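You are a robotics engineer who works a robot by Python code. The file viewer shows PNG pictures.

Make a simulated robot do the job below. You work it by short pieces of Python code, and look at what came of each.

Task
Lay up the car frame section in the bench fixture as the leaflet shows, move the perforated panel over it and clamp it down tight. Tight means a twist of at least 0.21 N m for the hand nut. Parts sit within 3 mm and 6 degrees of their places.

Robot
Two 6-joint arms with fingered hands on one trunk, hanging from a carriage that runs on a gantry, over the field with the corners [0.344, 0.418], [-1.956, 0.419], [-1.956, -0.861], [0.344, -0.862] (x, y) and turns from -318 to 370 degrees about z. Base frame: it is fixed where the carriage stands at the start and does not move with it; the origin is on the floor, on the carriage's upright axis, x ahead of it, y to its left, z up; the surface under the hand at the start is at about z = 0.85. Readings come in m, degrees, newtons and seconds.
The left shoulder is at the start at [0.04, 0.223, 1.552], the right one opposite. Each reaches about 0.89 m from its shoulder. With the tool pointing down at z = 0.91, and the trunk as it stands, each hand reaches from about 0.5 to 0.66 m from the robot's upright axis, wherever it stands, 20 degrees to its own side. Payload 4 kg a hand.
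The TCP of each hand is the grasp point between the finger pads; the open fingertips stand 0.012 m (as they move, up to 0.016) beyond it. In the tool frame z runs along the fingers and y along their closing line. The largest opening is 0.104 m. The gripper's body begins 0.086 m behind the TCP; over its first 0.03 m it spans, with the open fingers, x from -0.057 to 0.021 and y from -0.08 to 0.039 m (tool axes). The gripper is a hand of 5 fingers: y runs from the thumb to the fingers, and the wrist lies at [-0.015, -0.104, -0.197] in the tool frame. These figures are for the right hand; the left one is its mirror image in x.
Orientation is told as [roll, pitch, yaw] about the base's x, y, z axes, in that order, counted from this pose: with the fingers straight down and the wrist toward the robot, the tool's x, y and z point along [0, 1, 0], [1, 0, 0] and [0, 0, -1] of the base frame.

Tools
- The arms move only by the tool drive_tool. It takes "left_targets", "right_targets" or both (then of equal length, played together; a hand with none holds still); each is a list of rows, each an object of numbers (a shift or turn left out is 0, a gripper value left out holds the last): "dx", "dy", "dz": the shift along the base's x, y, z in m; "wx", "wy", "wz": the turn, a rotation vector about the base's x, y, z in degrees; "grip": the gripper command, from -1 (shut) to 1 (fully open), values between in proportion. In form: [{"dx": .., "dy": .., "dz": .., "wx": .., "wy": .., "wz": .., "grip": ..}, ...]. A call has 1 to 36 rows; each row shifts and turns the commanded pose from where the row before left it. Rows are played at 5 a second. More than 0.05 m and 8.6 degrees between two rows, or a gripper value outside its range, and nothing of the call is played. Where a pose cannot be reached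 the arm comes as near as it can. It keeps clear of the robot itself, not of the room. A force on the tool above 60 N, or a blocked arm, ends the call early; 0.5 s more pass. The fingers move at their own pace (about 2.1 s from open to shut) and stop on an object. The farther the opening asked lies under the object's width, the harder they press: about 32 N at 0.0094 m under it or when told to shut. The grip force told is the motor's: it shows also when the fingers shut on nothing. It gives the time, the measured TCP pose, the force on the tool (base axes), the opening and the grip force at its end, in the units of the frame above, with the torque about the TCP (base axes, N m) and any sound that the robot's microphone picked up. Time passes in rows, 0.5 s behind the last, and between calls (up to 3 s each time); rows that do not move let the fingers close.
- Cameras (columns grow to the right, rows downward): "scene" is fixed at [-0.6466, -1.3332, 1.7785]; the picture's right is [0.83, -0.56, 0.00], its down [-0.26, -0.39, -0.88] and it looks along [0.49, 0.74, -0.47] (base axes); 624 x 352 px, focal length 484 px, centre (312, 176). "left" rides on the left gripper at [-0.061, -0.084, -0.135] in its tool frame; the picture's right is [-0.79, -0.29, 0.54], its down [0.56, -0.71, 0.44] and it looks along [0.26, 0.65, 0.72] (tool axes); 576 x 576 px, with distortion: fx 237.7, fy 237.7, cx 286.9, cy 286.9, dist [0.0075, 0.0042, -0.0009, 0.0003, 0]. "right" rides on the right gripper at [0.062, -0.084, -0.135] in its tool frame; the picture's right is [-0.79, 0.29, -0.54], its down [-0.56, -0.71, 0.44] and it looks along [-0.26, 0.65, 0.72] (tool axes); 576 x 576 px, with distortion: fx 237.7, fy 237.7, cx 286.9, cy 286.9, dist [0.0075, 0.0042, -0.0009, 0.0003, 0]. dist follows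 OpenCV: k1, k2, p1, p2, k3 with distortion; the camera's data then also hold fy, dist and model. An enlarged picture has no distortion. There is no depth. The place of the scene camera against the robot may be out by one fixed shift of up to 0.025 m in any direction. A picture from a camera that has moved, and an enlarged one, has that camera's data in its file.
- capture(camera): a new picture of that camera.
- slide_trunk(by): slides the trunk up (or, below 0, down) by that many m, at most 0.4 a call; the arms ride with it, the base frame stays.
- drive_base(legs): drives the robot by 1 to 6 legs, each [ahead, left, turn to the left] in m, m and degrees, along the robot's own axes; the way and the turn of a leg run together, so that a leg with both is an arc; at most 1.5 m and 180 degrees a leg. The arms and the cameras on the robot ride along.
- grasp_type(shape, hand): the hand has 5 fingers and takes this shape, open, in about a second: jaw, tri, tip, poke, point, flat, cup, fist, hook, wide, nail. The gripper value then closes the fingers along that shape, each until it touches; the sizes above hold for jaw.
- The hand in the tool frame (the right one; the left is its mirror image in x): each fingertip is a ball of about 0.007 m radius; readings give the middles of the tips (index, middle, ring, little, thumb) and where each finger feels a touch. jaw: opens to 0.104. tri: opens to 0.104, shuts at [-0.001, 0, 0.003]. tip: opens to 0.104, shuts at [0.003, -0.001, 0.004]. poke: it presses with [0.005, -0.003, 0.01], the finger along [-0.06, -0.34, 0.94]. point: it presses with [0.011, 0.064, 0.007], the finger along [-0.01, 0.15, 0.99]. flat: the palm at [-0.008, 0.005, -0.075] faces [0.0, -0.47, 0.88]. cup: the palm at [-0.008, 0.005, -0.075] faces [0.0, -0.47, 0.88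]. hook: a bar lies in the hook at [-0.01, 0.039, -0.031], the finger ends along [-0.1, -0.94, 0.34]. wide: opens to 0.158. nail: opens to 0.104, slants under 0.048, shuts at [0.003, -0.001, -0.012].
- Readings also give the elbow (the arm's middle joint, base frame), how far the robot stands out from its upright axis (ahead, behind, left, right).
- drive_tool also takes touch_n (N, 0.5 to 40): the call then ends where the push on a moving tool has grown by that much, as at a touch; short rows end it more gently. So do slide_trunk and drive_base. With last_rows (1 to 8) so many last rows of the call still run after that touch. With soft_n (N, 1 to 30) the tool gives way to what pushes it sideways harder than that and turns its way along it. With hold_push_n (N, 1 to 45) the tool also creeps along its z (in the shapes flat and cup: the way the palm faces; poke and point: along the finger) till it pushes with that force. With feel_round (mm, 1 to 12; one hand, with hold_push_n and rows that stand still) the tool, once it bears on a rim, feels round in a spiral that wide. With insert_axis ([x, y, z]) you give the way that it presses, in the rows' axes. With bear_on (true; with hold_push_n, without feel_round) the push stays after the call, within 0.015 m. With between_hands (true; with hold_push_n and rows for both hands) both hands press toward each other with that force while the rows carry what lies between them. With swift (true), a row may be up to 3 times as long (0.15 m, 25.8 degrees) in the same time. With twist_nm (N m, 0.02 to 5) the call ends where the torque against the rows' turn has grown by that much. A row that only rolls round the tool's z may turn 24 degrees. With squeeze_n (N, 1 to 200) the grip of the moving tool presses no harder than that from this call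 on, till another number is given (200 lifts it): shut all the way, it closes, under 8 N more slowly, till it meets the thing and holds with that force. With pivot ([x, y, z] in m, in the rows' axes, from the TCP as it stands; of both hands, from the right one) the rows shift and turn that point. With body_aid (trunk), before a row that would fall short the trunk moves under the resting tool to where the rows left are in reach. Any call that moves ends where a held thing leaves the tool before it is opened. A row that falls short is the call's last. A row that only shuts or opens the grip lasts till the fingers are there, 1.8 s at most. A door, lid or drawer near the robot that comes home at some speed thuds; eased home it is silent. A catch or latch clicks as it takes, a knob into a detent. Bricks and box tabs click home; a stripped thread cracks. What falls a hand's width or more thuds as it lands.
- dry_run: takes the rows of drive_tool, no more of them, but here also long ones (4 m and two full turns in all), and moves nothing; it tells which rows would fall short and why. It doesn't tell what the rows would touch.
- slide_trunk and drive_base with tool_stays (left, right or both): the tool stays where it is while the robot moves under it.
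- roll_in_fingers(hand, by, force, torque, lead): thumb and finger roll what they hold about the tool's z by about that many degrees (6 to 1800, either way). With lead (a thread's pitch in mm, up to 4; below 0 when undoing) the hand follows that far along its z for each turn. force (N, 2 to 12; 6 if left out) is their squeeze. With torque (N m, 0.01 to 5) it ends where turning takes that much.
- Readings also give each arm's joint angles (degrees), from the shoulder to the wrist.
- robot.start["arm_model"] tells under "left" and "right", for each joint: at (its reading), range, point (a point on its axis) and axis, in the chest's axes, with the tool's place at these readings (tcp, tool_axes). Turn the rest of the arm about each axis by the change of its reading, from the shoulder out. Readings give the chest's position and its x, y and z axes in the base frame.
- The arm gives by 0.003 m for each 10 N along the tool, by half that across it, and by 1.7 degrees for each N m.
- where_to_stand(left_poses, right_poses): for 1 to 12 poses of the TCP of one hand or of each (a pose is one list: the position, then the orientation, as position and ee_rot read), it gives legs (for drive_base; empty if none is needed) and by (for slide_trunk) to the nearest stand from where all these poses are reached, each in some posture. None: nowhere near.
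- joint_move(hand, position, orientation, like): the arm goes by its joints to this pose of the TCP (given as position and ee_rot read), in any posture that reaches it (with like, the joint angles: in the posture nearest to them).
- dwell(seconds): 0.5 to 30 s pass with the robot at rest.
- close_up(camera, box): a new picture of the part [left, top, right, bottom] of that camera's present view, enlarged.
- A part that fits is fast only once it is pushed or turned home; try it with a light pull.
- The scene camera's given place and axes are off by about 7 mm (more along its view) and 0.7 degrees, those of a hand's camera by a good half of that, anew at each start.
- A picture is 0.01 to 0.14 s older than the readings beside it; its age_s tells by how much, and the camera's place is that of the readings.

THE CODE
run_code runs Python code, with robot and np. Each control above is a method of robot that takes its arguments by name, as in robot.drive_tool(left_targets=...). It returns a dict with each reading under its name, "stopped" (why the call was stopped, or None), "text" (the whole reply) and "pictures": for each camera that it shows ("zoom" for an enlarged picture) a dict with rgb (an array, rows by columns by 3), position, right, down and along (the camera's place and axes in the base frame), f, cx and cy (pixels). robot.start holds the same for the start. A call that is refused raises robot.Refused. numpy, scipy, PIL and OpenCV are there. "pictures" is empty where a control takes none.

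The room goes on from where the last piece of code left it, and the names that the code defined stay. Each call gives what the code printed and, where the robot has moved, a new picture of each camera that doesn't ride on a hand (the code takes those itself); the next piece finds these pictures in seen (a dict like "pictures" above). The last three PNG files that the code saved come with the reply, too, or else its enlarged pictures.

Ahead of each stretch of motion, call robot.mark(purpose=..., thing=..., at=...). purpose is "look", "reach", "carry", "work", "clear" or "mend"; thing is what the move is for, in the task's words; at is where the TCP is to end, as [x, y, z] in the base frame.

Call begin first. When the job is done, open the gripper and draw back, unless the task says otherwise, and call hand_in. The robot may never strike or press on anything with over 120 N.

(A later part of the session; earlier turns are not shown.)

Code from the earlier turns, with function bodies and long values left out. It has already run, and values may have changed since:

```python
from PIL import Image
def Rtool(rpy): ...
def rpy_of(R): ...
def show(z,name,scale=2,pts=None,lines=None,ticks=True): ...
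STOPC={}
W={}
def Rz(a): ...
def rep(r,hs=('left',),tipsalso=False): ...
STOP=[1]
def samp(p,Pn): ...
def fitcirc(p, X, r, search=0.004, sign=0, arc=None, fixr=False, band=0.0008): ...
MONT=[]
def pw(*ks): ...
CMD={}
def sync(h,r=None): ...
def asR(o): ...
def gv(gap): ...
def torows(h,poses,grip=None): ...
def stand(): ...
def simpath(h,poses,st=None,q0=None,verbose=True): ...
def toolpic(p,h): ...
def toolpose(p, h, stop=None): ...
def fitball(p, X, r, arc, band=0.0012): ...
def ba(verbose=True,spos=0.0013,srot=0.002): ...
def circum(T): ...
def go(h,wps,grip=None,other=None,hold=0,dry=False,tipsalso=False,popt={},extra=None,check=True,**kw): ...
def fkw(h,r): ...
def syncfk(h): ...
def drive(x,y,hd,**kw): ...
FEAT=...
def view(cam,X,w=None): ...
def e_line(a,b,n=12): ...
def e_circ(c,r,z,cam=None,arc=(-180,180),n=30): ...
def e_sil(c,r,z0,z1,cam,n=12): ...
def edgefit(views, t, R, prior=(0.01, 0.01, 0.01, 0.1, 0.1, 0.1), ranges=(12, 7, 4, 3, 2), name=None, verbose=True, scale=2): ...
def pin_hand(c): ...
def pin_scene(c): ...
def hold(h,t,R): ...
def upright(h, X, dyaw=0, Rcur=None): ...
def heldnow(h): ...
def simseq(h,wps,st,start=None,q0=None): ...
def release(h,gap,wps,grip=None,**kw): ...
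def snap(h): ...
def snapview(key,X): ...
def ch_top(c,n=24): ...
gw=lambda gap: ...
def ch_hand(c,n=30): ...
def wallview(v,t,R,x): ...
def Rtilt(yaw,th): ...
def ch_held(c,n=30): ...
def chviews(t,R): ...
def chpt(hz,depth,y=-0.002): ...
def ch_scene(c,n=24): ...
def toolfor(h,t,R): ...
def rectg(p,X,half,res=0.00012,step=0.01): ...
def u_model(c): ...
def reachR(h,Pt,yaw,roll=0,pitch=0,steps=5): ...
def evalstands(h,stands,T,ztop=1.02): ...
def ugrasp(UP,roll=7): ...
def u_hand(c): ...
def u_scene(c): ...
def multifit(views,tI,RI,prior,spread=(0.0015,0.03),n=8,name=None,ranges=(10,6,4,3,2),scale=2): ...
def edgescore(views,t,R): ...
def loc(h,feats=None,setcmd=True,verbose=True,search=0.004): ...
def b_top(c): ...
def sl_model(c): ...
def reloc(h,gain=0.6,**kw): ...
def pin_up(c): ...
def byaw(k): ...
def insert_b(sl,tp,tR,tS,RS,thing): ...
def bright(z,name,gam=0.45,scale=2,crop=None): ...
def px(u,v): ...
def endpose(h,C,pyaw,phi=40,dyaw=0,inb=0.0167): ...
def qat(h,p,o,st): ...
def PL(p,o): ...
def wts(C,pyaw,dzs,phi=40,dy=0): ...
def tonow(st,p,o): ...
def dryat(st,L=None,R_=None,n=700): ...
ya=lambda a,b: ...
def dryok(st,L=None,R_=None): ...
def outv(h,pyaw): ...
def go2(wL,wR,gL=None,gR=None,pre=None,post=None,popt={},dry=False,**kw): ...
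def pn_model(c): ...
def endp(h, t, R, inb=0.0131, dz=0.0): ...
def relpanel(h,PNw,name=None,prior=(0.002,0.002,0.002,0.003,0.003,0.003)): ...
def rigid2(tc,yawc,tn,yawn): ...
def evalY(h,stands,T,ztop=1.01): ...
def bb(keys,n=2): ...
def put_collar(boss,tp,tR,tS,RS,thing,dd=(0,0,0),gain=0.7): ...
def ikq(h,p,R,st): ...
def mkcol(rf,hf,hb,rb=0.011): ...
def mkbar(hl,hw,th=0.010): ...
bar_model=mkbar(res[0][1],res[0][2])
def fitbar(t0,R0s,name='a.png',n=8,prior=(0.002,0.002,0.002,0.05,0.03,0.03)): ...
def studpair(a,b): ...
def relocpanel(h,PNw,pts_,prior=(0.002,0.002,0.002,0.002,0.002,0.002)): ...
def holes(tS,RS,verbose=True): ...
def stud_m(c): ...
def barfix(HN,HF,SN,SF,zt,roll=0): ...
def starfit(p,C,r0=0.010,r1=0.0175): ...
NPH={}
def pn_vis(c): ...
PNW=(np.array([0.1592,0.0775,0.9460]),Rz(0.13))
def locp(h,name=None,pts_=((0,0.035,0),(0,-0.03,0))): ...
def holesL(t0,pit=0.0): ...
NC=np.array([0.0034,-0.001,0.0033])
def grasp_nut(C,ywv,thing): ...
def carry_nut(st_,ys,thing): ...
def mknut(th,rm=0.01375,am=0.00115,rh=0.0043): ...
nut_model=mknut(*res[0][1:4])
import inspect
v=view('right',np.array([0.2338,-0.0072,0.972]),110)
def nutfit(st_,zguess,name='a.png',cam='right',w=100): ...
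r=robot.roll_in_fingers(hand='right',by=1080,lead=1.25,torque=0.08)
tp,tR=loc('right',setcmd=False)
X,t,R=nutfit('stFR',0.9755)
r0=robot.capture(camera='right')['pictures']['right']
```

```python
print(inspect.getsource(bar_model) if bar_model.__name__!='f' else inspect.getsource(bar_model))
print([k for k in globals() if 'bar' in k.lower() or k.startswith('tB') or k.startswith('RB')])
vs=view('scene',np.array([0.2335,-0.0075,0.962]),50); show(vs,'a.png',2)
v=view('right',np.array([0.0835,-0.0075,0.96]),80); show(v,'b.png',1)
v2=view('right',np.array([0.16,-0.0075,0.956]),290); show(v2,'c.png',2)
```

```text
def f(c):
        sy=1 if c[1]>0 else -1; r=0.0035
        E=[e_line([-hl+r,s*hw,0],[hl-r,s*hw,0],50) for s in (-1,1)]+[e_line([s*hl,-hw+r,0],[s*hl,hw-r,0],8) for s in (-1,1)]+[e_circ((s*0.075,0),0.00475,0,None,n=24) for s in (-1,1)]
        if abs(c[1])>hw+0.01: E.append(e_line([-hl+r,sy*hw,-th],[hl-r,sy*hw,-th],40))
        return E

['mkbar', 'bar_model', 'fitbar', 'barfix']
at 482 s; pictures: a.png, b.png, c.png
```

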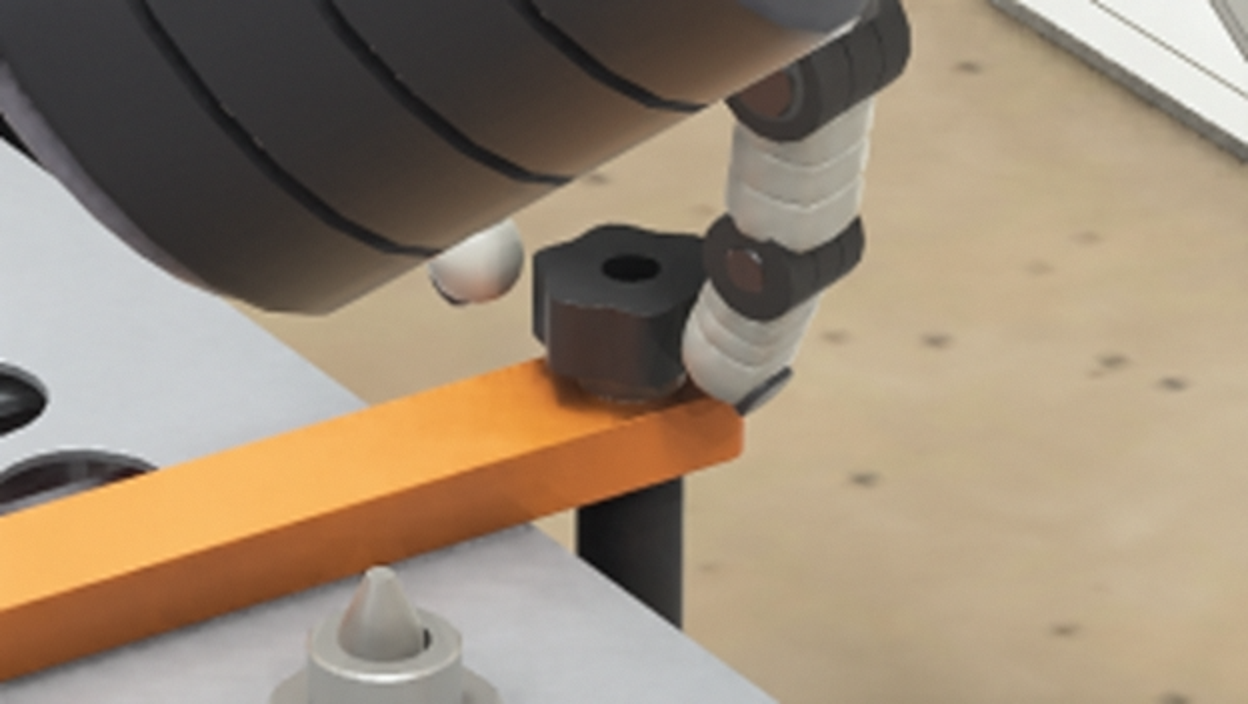

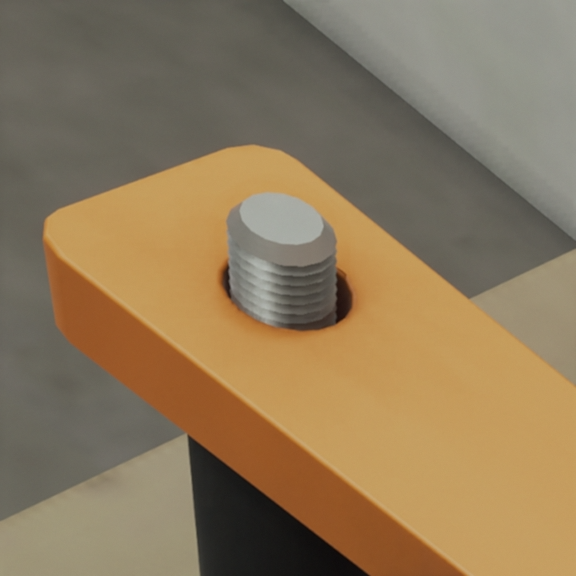

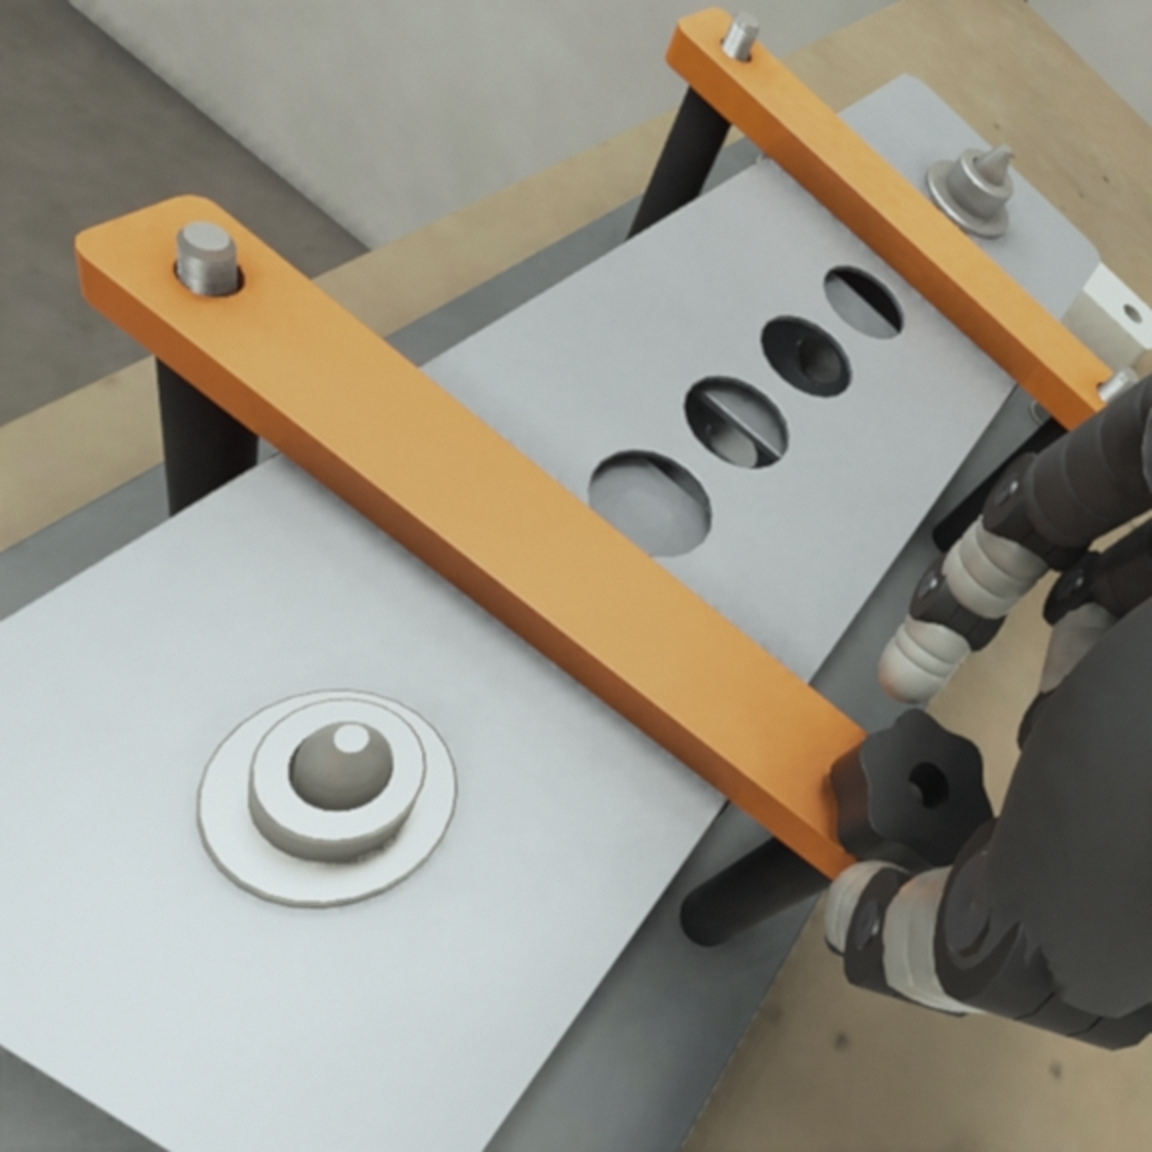

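```python
vs=[view('right',np.array([0.10,-0.0075,0.956]),130),view('right',np.array([0.19,-0.0075,0.956]),150),view('scene',np.array([0.1585,-0.0075,0.956]),70)]
tb,Rb=edgefit([(v,bar_model) for v in vs[:2]],np.array([0.1585,-0.0075,0.9565]),np.eye(3),prior=(0.002,0.002,0.003,0.03,0.03,0.03),name='a.png',scale=1)
tb,Rb=edgefit([(v,bar_model) for v in vs],np.array([0.1585,-0.0075,0.9565]),np.eye(3),prior=(0.002,0.002,0.003,0.03,0.03,0.03),name='a.png',scale=1)
vl=[view('right',np.array([0.1585,0.1625,0.956]),160),view('scene',np.array([0.1585,0.1625,0.956]),70)]
tl,Rl=edgefit([(v,bar_model) for v in vl],np.array([0.1585,0.1625,0.9565]),np.eye(3),prior=(0.002,0.002,0.003,0.03,0.03,0.03),name='b.png',scale=1)
vz=view('scene',np.array([0.2335,-0.0075,0.962]),30)
an=np.radians(np.arange(0,361,10.)); circ=lambda C,r: np.array(C)+np.c_[r*np.cos(an),r*np.sin(an),0*an]
Cn=fitcirc(vz,np.array([0.2335,-0.0075,0.975]),0.0043,sign=1,band=0.001)[0]; print(Cn)
show(vz,'c.png',2,lines=[circ(Cn,0.0043),circ(Cn-[0,0,0.0166],0.008),circ(Cn-[0,0,0.012],0.0149)])
```

```text
fit t [ 0.161  -0.0095  0.9629] rpy [-3.11  0.29 -0.06] inl ['82/96', '86/129'] sd [0.13 0.08 0.14] [0.09 0.13 0.08]
fit t [ 0.1583 -0.0066  0.9582] rpy [-0.32  0.68  0.17] inl ['74/98', '67/128', '132/204'] sd [0.03 0.03 0.04] [0.07 0.03 0.03]
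fit t [0.1586 0.163  0.9583] rpy [0.19 0.19 0.1 ] inl ['142/204', '118/204'] sd [0.04 0.12 0.07] [0.08 0.05 0.09]
[ 0.2345 -0.0066  0.975 ]
at 482 s; pictures: a.png, b.png, c.png
```

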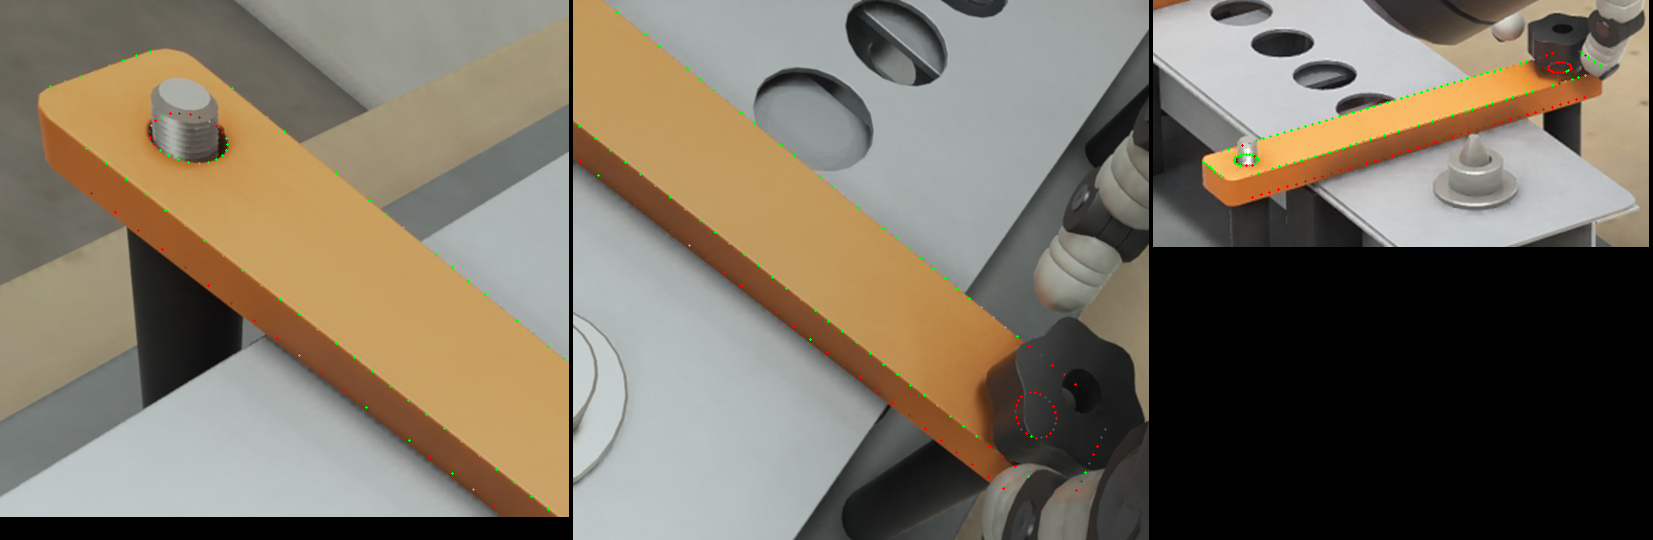

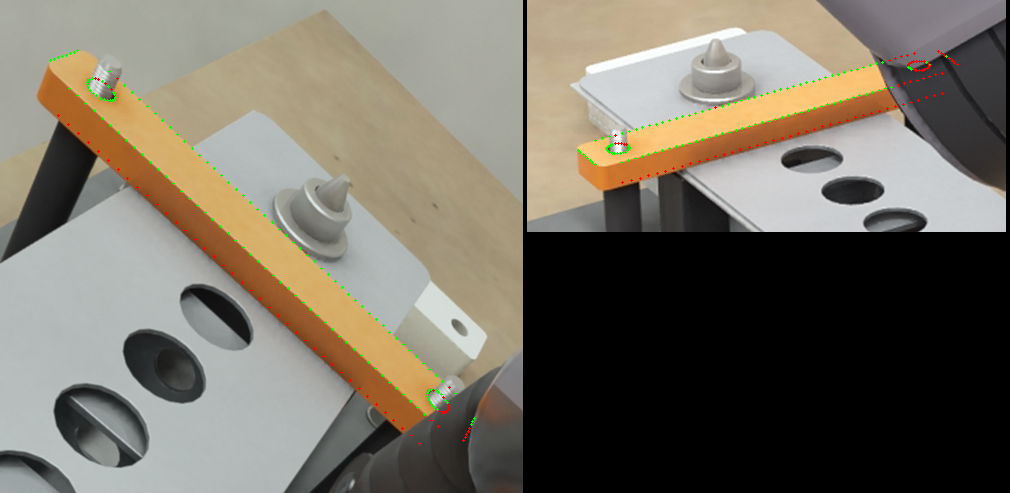

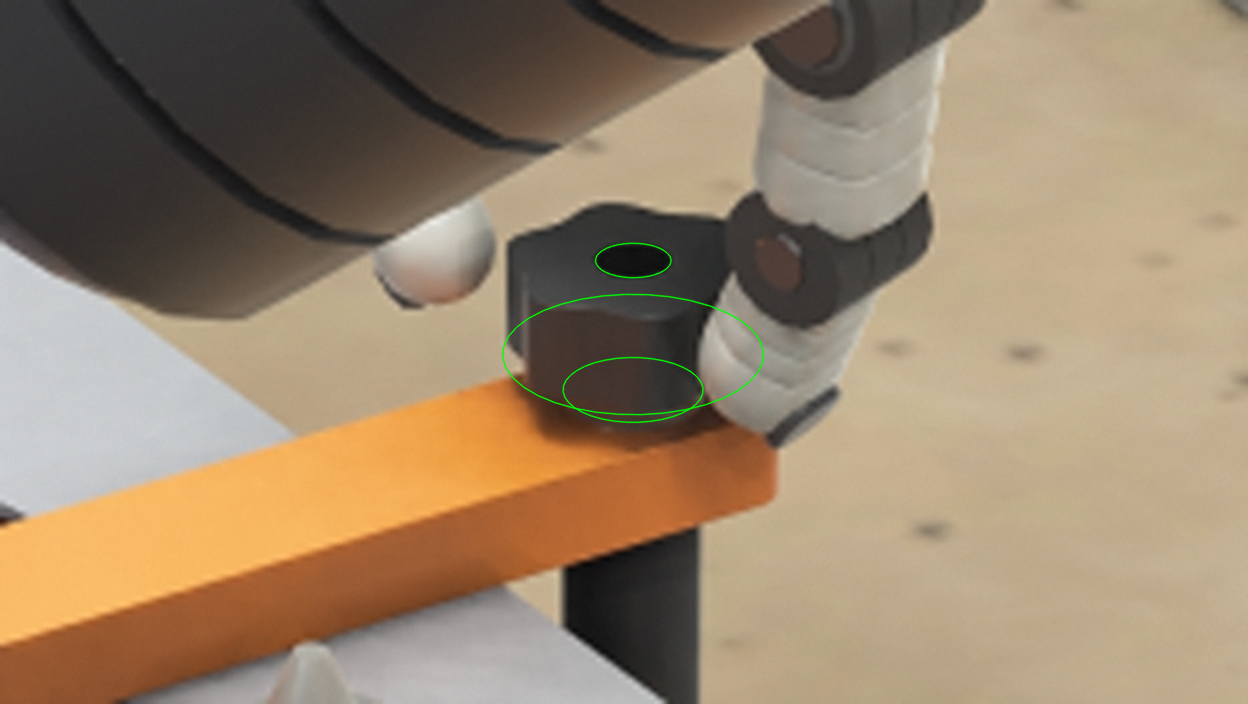

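```python
ims=[]
for y in (-0.0075,0.1625):
    z=view('scene',np.array([0.098,y-0.005,0.948]),30); ims.append(np.asarray(z['rgb']))
Image.fromarray(np.vstack(ims)).resize((1248,1408),Image.BICUBIC).save('a.png')
z=view('right',np.array([0.108,-0.0195,0.947]),60); z2=view('right',np.array([0.205,-0.0195,0.947]),60); z3=view('right',np.array([0.108,0.15,0.947]),50)
Image.fromarray(np.hstack([z['rgb'],z2['rgb'],z3['rgb']])).save('b.png')
print(PNW)
```

```text
(array([0.1592, 0.0775, 0.946 ]), array([[ 1.    , -0.0023,  0.    ],
       [ 0.0023,  1.    ,  0.    ],
       [ 0.    ,  0.    ,  1.    ]]))
at 482 s; pictures: a.png, b.png
```

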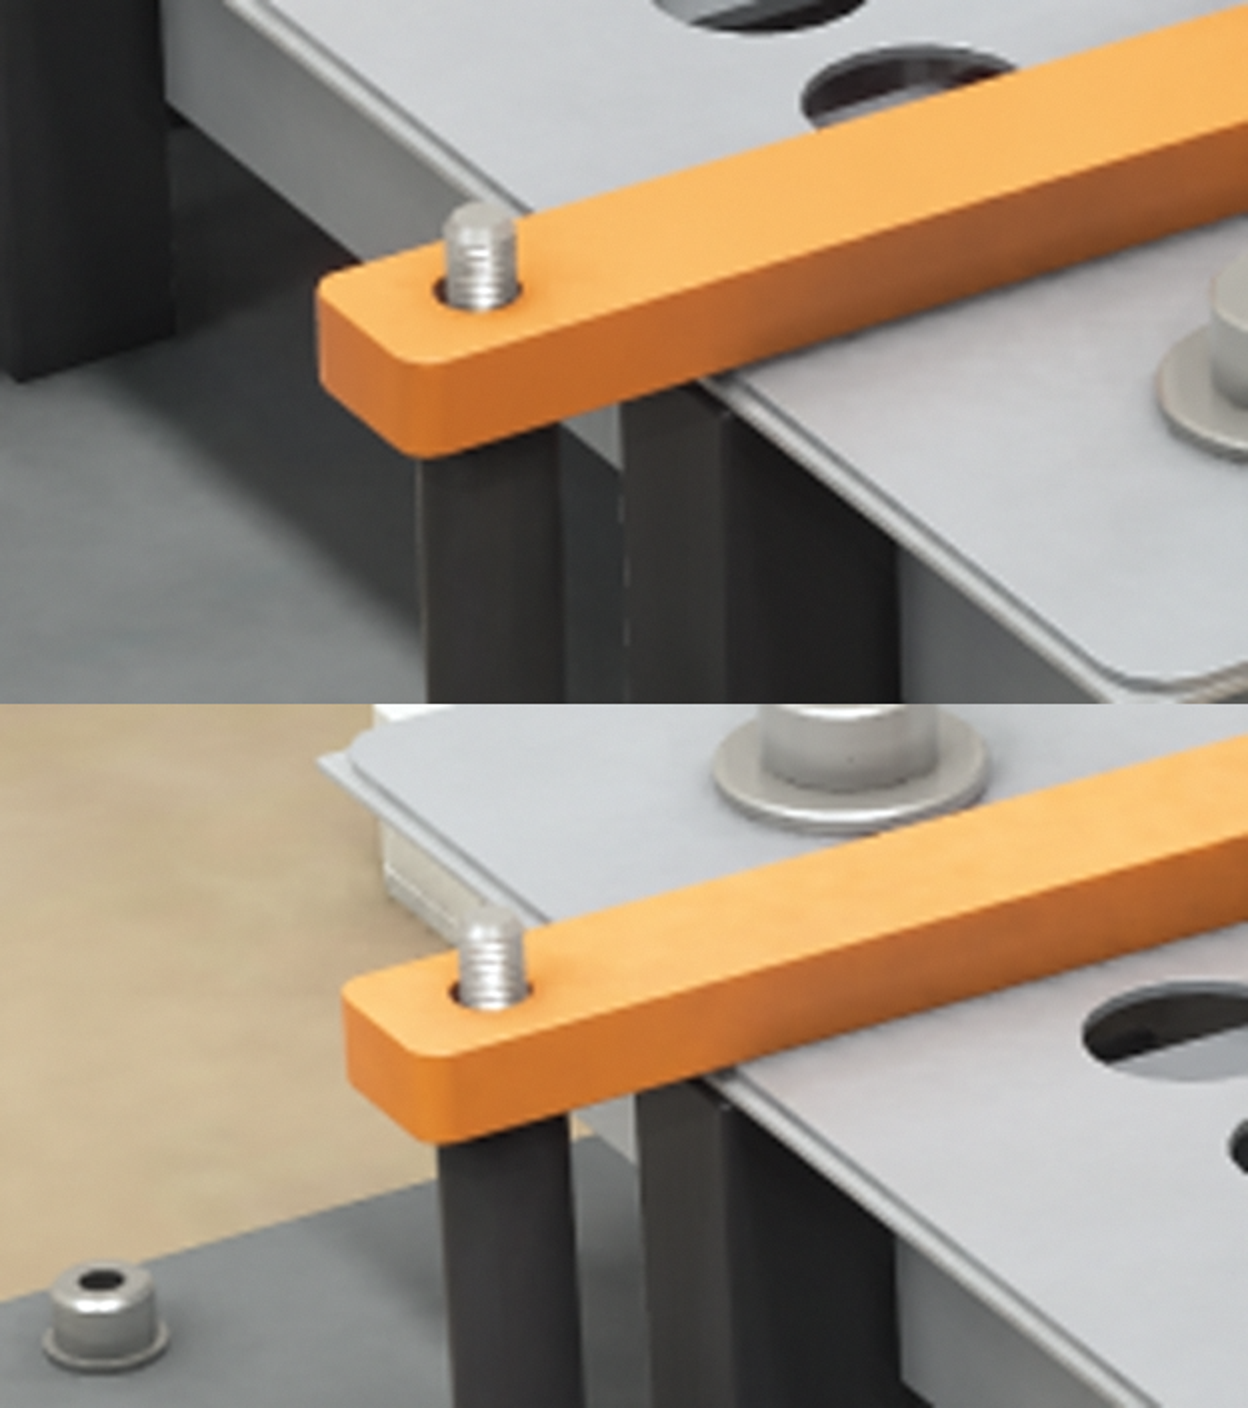

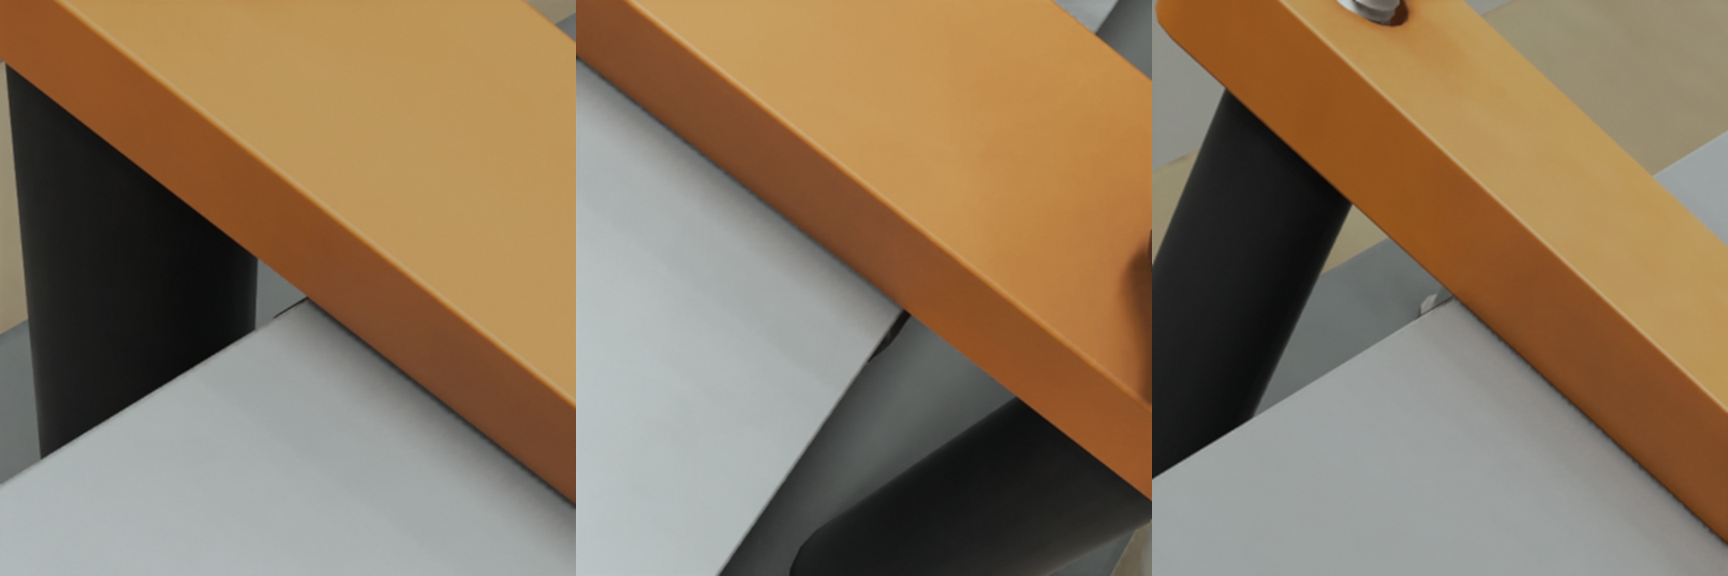

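```python
print(NPH, W['nut3'])
def to_nut(k,ywv,dry=False):
    Rg=Rtool([0,0,ywv-10]); hv=np.array([W[k][0],W[k][1],0.895])-Rg@NC*[1,1,0]; c,Rc=CMD['right']; y0=rpy_of(Rc)[2]
    mid=0.55*c+0.45*hv; mid[2]=1.012; mid[0]+=0.015; d=(hv-c)*[1,1,0]; d/=np.linalg.norm(d)
    wps=[(c+[0,0,0.04],Rc),(mid,Rtool([0,0,0.45*y0+0.55*(ywv-10)])),(hv-d*0.01+[0,0,0.035],Rg),(hv,Rg)]
    if not dry: robot.mark(purpose='reach',thing='hand nut',at=hv.tolist())
    return go('right',wps,popt=dict(blend=0.02),grip=gv(0.040),dry=dry)
for yv in (54,-6,-66):
    try: print(yv); to_nut('nut3',yv,dry=True)
    except Exception as e: print('ERR',e)
```

```text
{'nut1': np.float64(14.0), 'nut2': np.float64(8.0), 'nut3': np.float64(24.0), 'nut4': np.float64(1.0)} [ 0.2897 -0.2885  0.8681]
54
sim right: margin 33.8 sv 36 err 0.0 ymax -0.026 dq 10 q [-25.  52.  73.  69. -19. -11.]
11 rows; every row is in reach
right fingertips at the last pose, as now bent (base frame): [[0.304, -0.269, 0.891], [0.297, -0.3, 0.942], [0.305, -0.315, 0.95], [0.315, -0.328, 0.957], [0.275, -0.308, 0.893]]
-6
sim right: margin 41.2 sv 82 err 0.0 ymax -0.026 dq 11 q [-19.  40.  76.  -0. -49.  88.]
19 rows; every row is in reach
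right fingertips at the last pose, as now bent (base frame): [[0.314, -0.291, 0.891], [0.283, -0.301, 0.942], [0.275, -0.315, 0.95], [0.268, -0.33, 0.957], [0.266, -0.285, 0.893]]
-66
sim right: margin 22.6 sv 82 err 0.0 ymax -0.026 dq 10 q [  4.  32.  58.   2. -85. 122.]
27 rows; every row is in reach
right fingertips at the last pose, as now bent (base frame): [[0.3, -0.311, 0.89], [0.276, -0.289, 0.941], [0.26, -0.289, 0.949], [0.244, -0.291, 0.956], [0.281, -0.266, 0.892]]
at 482 s; pictures: scene
```

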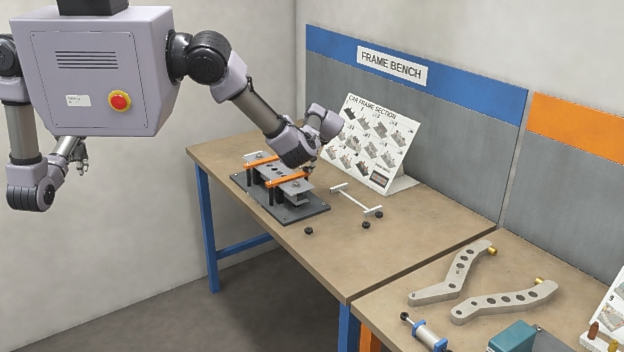

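```python
bar_model=mkbar(0.09,0.012,0.012) if False else bar_model
r=to_nut('nut3',54)
tp,tR=reloc('right')
z=view('right',W['nut3']-[0,0,.004],110)
C=fitcirc(z,W['nut3'],0.0042,sign=1,band=0.0005)[0]; print('C',C,W['nut3'])
tn,Rn=edgefit([(z,nut_model)],C,Rz(NPH['nut3']),prior=(0.001,0.001,0.0003,0.002,0.002,0.1),name='a.png')
```

```text
sim right: margin 33.8 sv 36 err 0.0 ymax -0.026 dq 10 q [-25.  52.  73.  69. -19. -11.]
t 484.8 stopped: None | base [-0.411, -0.161, 55.6] chest z 1.4894
  right [0.2948, -0.2901, 0.8945] [0.1, -0.2, 44.2] F [0.4, 0.8, -0.1] T [0.03, 0.06, 0.05] gap 0.0416 grip 0.0
  extra {"right joints allow a turn about the tool's z of": [0.0, 0.0]}
  fk-cmd mm [ 1.3 -0.1 -1.2]
loc right [('scFR', 0.1)] 
  corr [-1.   0.1 -0.2] [-0.    0.02  0.03] tool [ 0.2933 -0.2911  0.895 ] [ 0.19 -0.17 44.16] -cmd [ 0.5 -0.8 -0. ] [ 0.19 -0.17  0.16]
C [ 0.29   -0.2882  0.8681] [ 0.2897 -0.2885  0.8681]
fit t [ 0.2911 -0.288   0.8664] rpy [ 0.04 -0.08 24.9 ] inl ['137/153'] sd [0.06 0.02 0.11] [0.09 0.08 0.13]
at 485 s; pictures: scene, a.png
```

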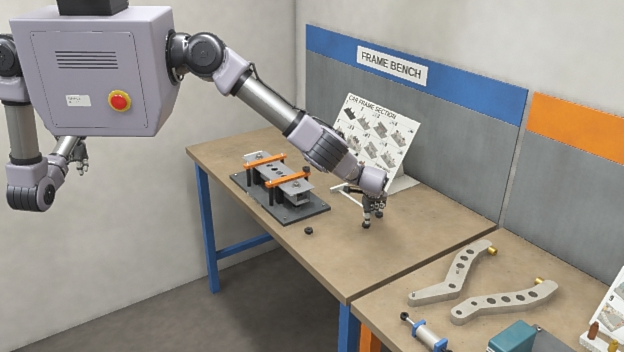

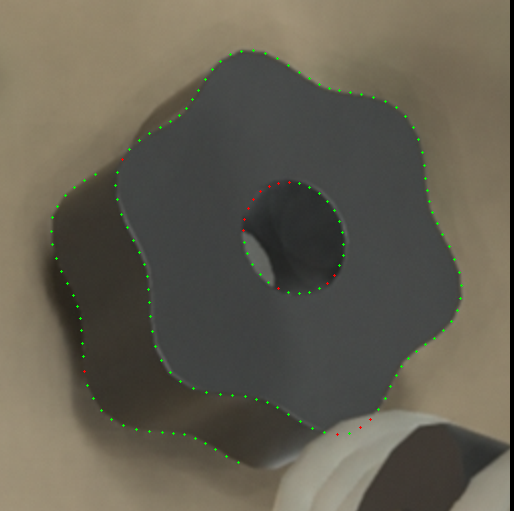

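```python
FEAT.pop('nut3',None)
Rg,g=grasp_nut(C,54.5,'hand nut')
tp,tR=loc('right',setcmd=False); MONT.clear()
z=view('right',C-[0,0,0.004],110)
C2=fitcirc(z,C,0.0042,sign=1,band=0.0005)[0]; print(C2)
tn,Rn=edgefit([(z,nut_model)],C2,Rz(24.9),prior=(0.001,0.001,0.0003,0.02,0.02,0.1),name='b.png')
hold('right',C2,Rn)
```

```text
sim right: margin 42.2 sv 35 err 0.0 ymax -0.268 dq 5 q [-18.  48.  65.  76. -21. -26.]
t 487.3 stopped: None | base [-0.411, -0.161, 55.6] chest z 1.4894
  right [0.293, -0.2893, 0.8661] [0.0, -0.1, 44.5] F [0.5, 0.7, 0.6] T [0.0, 0.01, 0.01] gap 0.027 grip 9.2
   tips [[0.0078, 0.0194, 0.0043], [-0.0105, -0.0038, -0.0537], [-0.0259, -0.0067, -0.0621], [-0.0419, -0.0098, -0.0673], [-0.0008, -0.0192, 0.0043]] q [-18.3, 48.4, 0.0, 65.0, 77.5, -21.1, -26.9]
  extra {'left_mean force': [-0.31, -0.02, 0.13], 'right_mean force': [0.02, 0.21, -0.17], 'right_touch': [[0.0065, 0.0147, 0.0036], None, None, None, [0.001, -0.0137, 0.0025]], "right joints allow a turn about the tool's z of": [0.0, 0.0]}
  fk-cmd mm [-0.3 -0.1 -1.1]
loc right [('scFR', 0.0)] 
  corr [-0.5  0.1 -0. ] [0.   0.01 0.01] tool [ 0.2921 -0.2902  0.8664] [ 0.2  -0.06 44.56] -cmd [-1.  -0.2 -0. ] [ 0.2  -0.06  0.06]
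[ 0.2898 -0.2875  0.8681]
fit t [ 0.2911 -0.2871  0.8664] rpy [ 0.19 -0.1  27.73] inl ['125/153'] sd [0.09 0.02 0.12] [0.15 0.11 0.15]
held [ 0.0036  0.0002 -0.0017] axis in tool [ 0.0008 -0.0015 -1.    ]
at 487 s; pictures: scene, a.png, b.png
```

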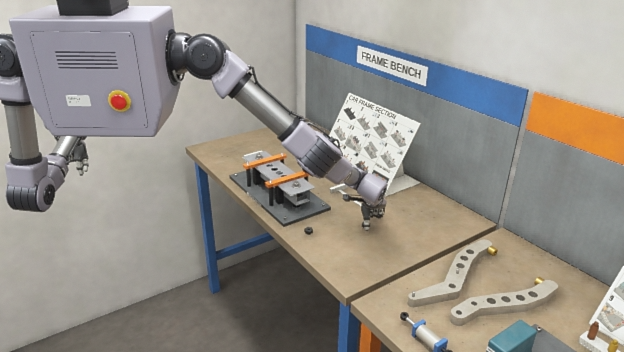

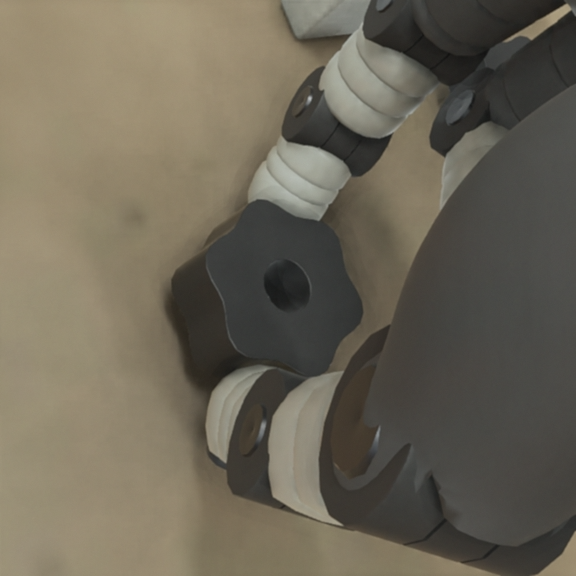

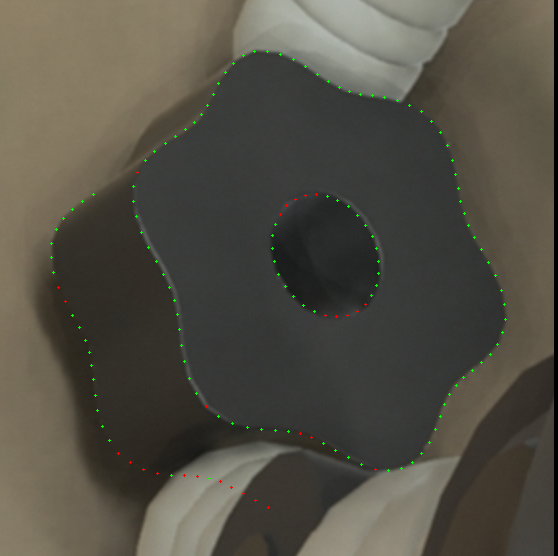

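```python
for rm in (0.0137,0.01375,0.0138):
    print(rm,end=' '); edgefit([(z,mknut(0.012,rm,0.00112))],C2,Rz(27.7),prior=(0.002,0.002,0.002,0.02,0.02,0.1))
r=carry_nut('stNR',90,'hand nut')
tp,tR=loc('right',setcmd=False); MONT.clear()
t,R=heldnow('right'); print('held now',t,R[:,2])
v=view('right',W['stNR']+[0,0,0.006],100)
nut2m=mknut(0.012,0.01372,0.00112)
t2,R2=edgefit([(v,nut2m)],t,R,prior=(0.001,0.001,0.001,0.03,0.03,0.1),name='a.png')
show(v,'b.png',2,pts=np.array([W['stNR'],t]))
```

```text
0.0137 fit t [ 0.29   -0.2873  0.8678] rpy [ 0.04 -0.46 27.64] inl ['127/153'] sd [0.08 0.02 0.11] [0.13 0.11 0.13]
0.01375 fit t [ 0.2904 -0.2873  0.8674] rpy [ 0.09 -0.44 27.64] inl ['128/153'] sd [0.08 0.02 0.11] [0.13 0.11 0.13]
0.0138 fit t [ 0.2907 -0.2872  0.8669] rpy [ 0.13 -0.45 27.65] inl ['124/153'] sd [0.08 0.02 0.11] [0.14 0.11 0.14]
sim right: margin 21.8 sv 24 err 0.0 ymax -0.040 dq 17 q [-11.  26. 112.  42. -65. -27.]
t 490.2 stopped: None | base [-0.4109, -0.161, 55.6] chest z 1.4894
  right [0.0876, -0.0088, 0.9882] [-0.2, 0.1, 90.1] F [-0.3, 0.7, -0.5] T [-0.01, -0.04, -0.01] gap 0.026 grip 4.5
   tips [[0.0072, 0.0204, 0.0045], [-0.0096, -0.0028, -0.0594], [-0.0275, -0.0033, -0.0657], [-0.0434, -0.0067, -0.0706], [-0.0004, -0.0197, 0.0032]] q [-11.2, 26.6, 0.0, 112.2, 42.2, -65.3, -26.9]
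  extra {'right_touch': [[0.0061, 0.0151, 0.0036], None, None, None, [-0.0005, -0.0135, 0.0029]], "right joints allow a turn about the tool's z of": [160.0, -80.0]}
  fk-cmd mm [ 0.5 -0.6 -0.2]
loc right [('scFR', 0.4), ('scNR', 0.4)] 
  corr [-2.  -0.7  0.8] [-0.03  0.02 -0.13] tool [ 0.0868 -0.0097  0.9892] [-0.02  0.14 90.1 ] -cmd [-0.2 -2.   1.7] [-0.02  0.14  0.1 ]
held now [ 0.0833 -0.0095  0.9909] [-0.0012  0.001   1.    ]
fit t [ 0.0845 -0.0084  0.9897] rpy [-0.46 -0.03 73.17] inl ['129/153'] sd [0.04 0.06 0.1 ] [0.13 0.12 0.14]
at 490 s; pictures: scene, a.png, b.png
```

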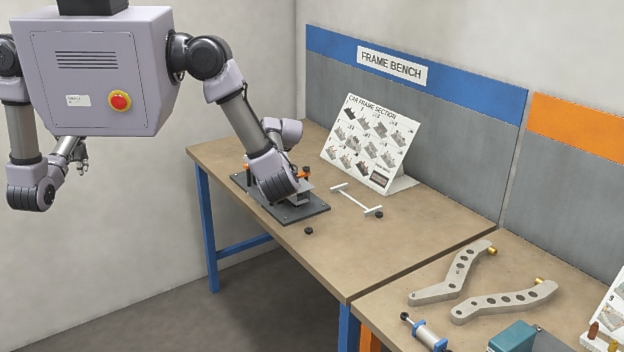

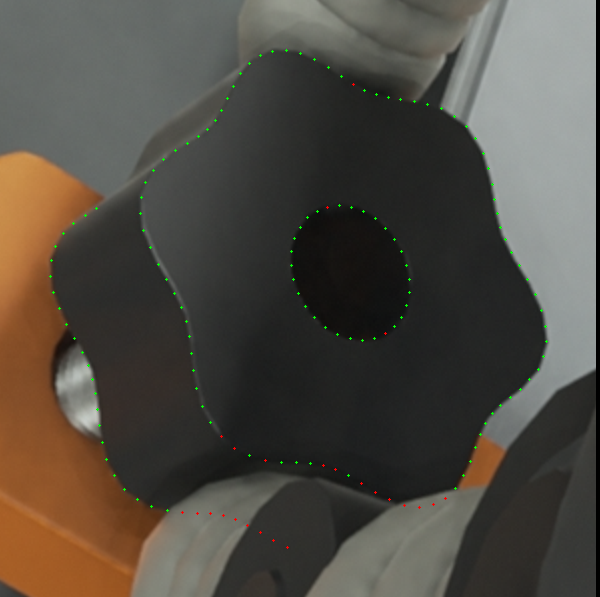

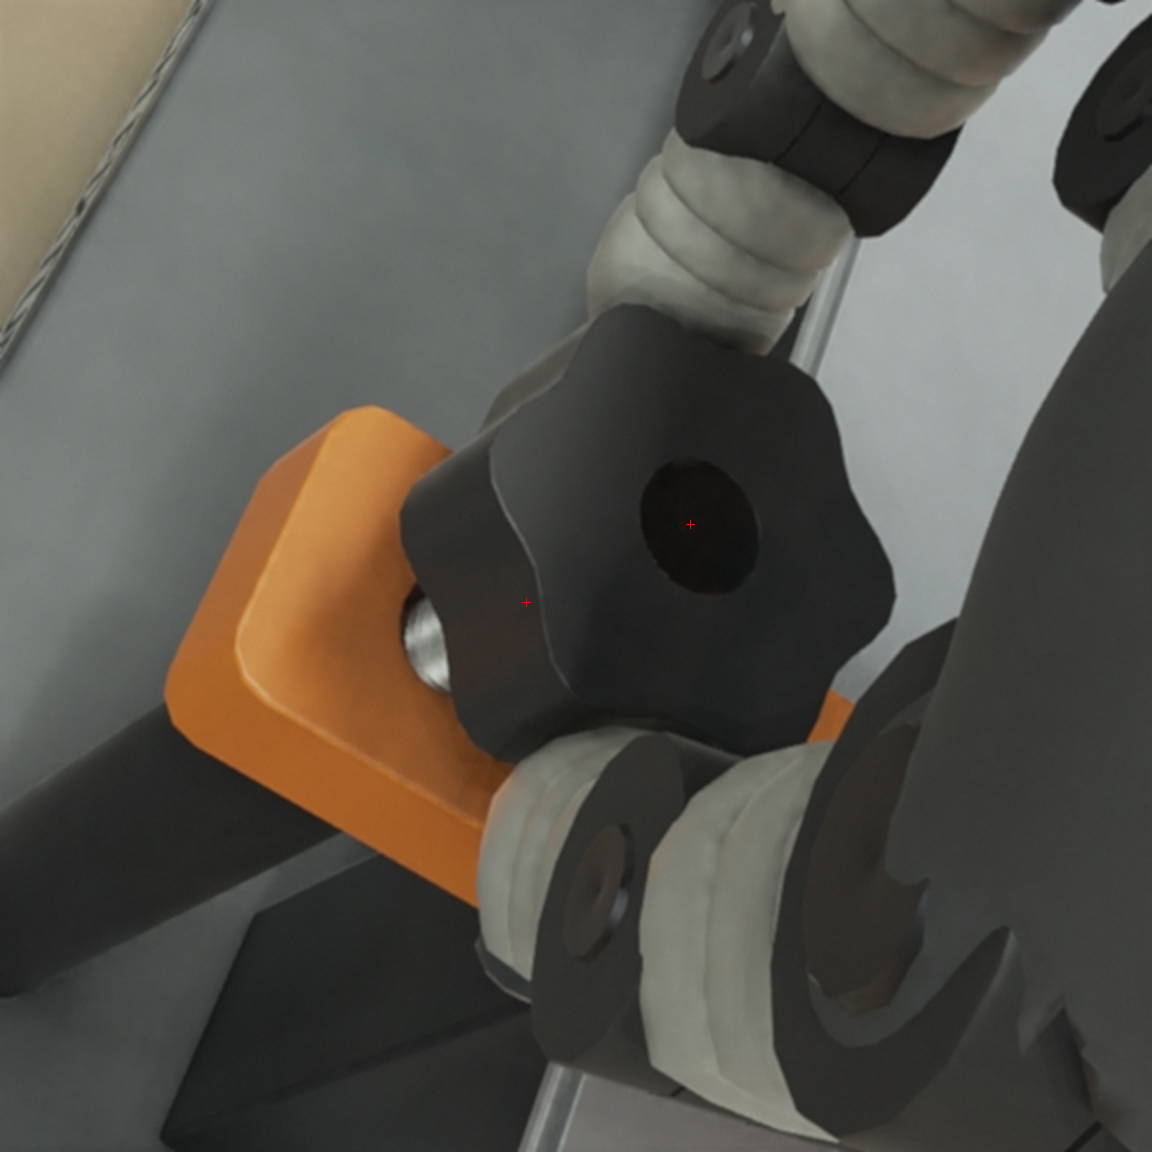

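```python
nut_model=mknut(0.012,0.01367,0.00112)
t2,R2=edgefit([(v,nut_model)],t,R,prior=(0.001,0.001,0.001,0.03,0.03,0.1))
bar12=mkbar(0.09,0.012,0.012)
vb=view('right',W['stNR']+[0.005,0,-0.012],130)
# draw the stud's foot at bar-top height and the post
show(vb,'a.png',2,lines=[circ([0.0834,-0.0075,0.9587],0.004),circ([0.0834,-0.0075,0.9645],0.004)])
sv=STOPC[('right',STOP[0])].copy()
locp('right'); v=view('right',W['stNR']+[0,0,0.006],100); t3,R3=edgefit([(v,nut_model)],t2,R2,prior=(0.001,0.001,0.001,0.03,0.03,0.1))
vb=view('right',W['stNR']+[0.005,0,-0.012],130)
show(vb,'b.png',2,lines=[circ([0.0834,-0.0075,0.9587],0.004),circ([0.0834,-0.0075,0.9645],0.004)])
```

```text
fit t [ 0.0843 -0.0087  0.9901] rpy [-0.51 -0.07 73.13] inl ['131/153'] sd [0.04 0.06 0.1 ] [0.13 0.12 0.14]
fit t [0.1592 0.078  0.9459] rpy [0.12 0.02 0.02] inl ['40/244', '43/244'] sd [0.19 0.4  0.28] [0.08 0.11 0.06]
locp [-1.8 -1.1  1.2] [-0.14  0.   -0.03] tool [ 0.0869 -0.0103  0.9895] [-0.04  0.26 90.2 ]
fit t [ 0.0844 -0.0092  0.9903] rpy [-0.69  0.08 73.2 ] inl ['130/153'] sd [0.04 0.06 0.1 ] [0.13 0.13 0.14]
at 490 s; pictures: a.png, b.png
```

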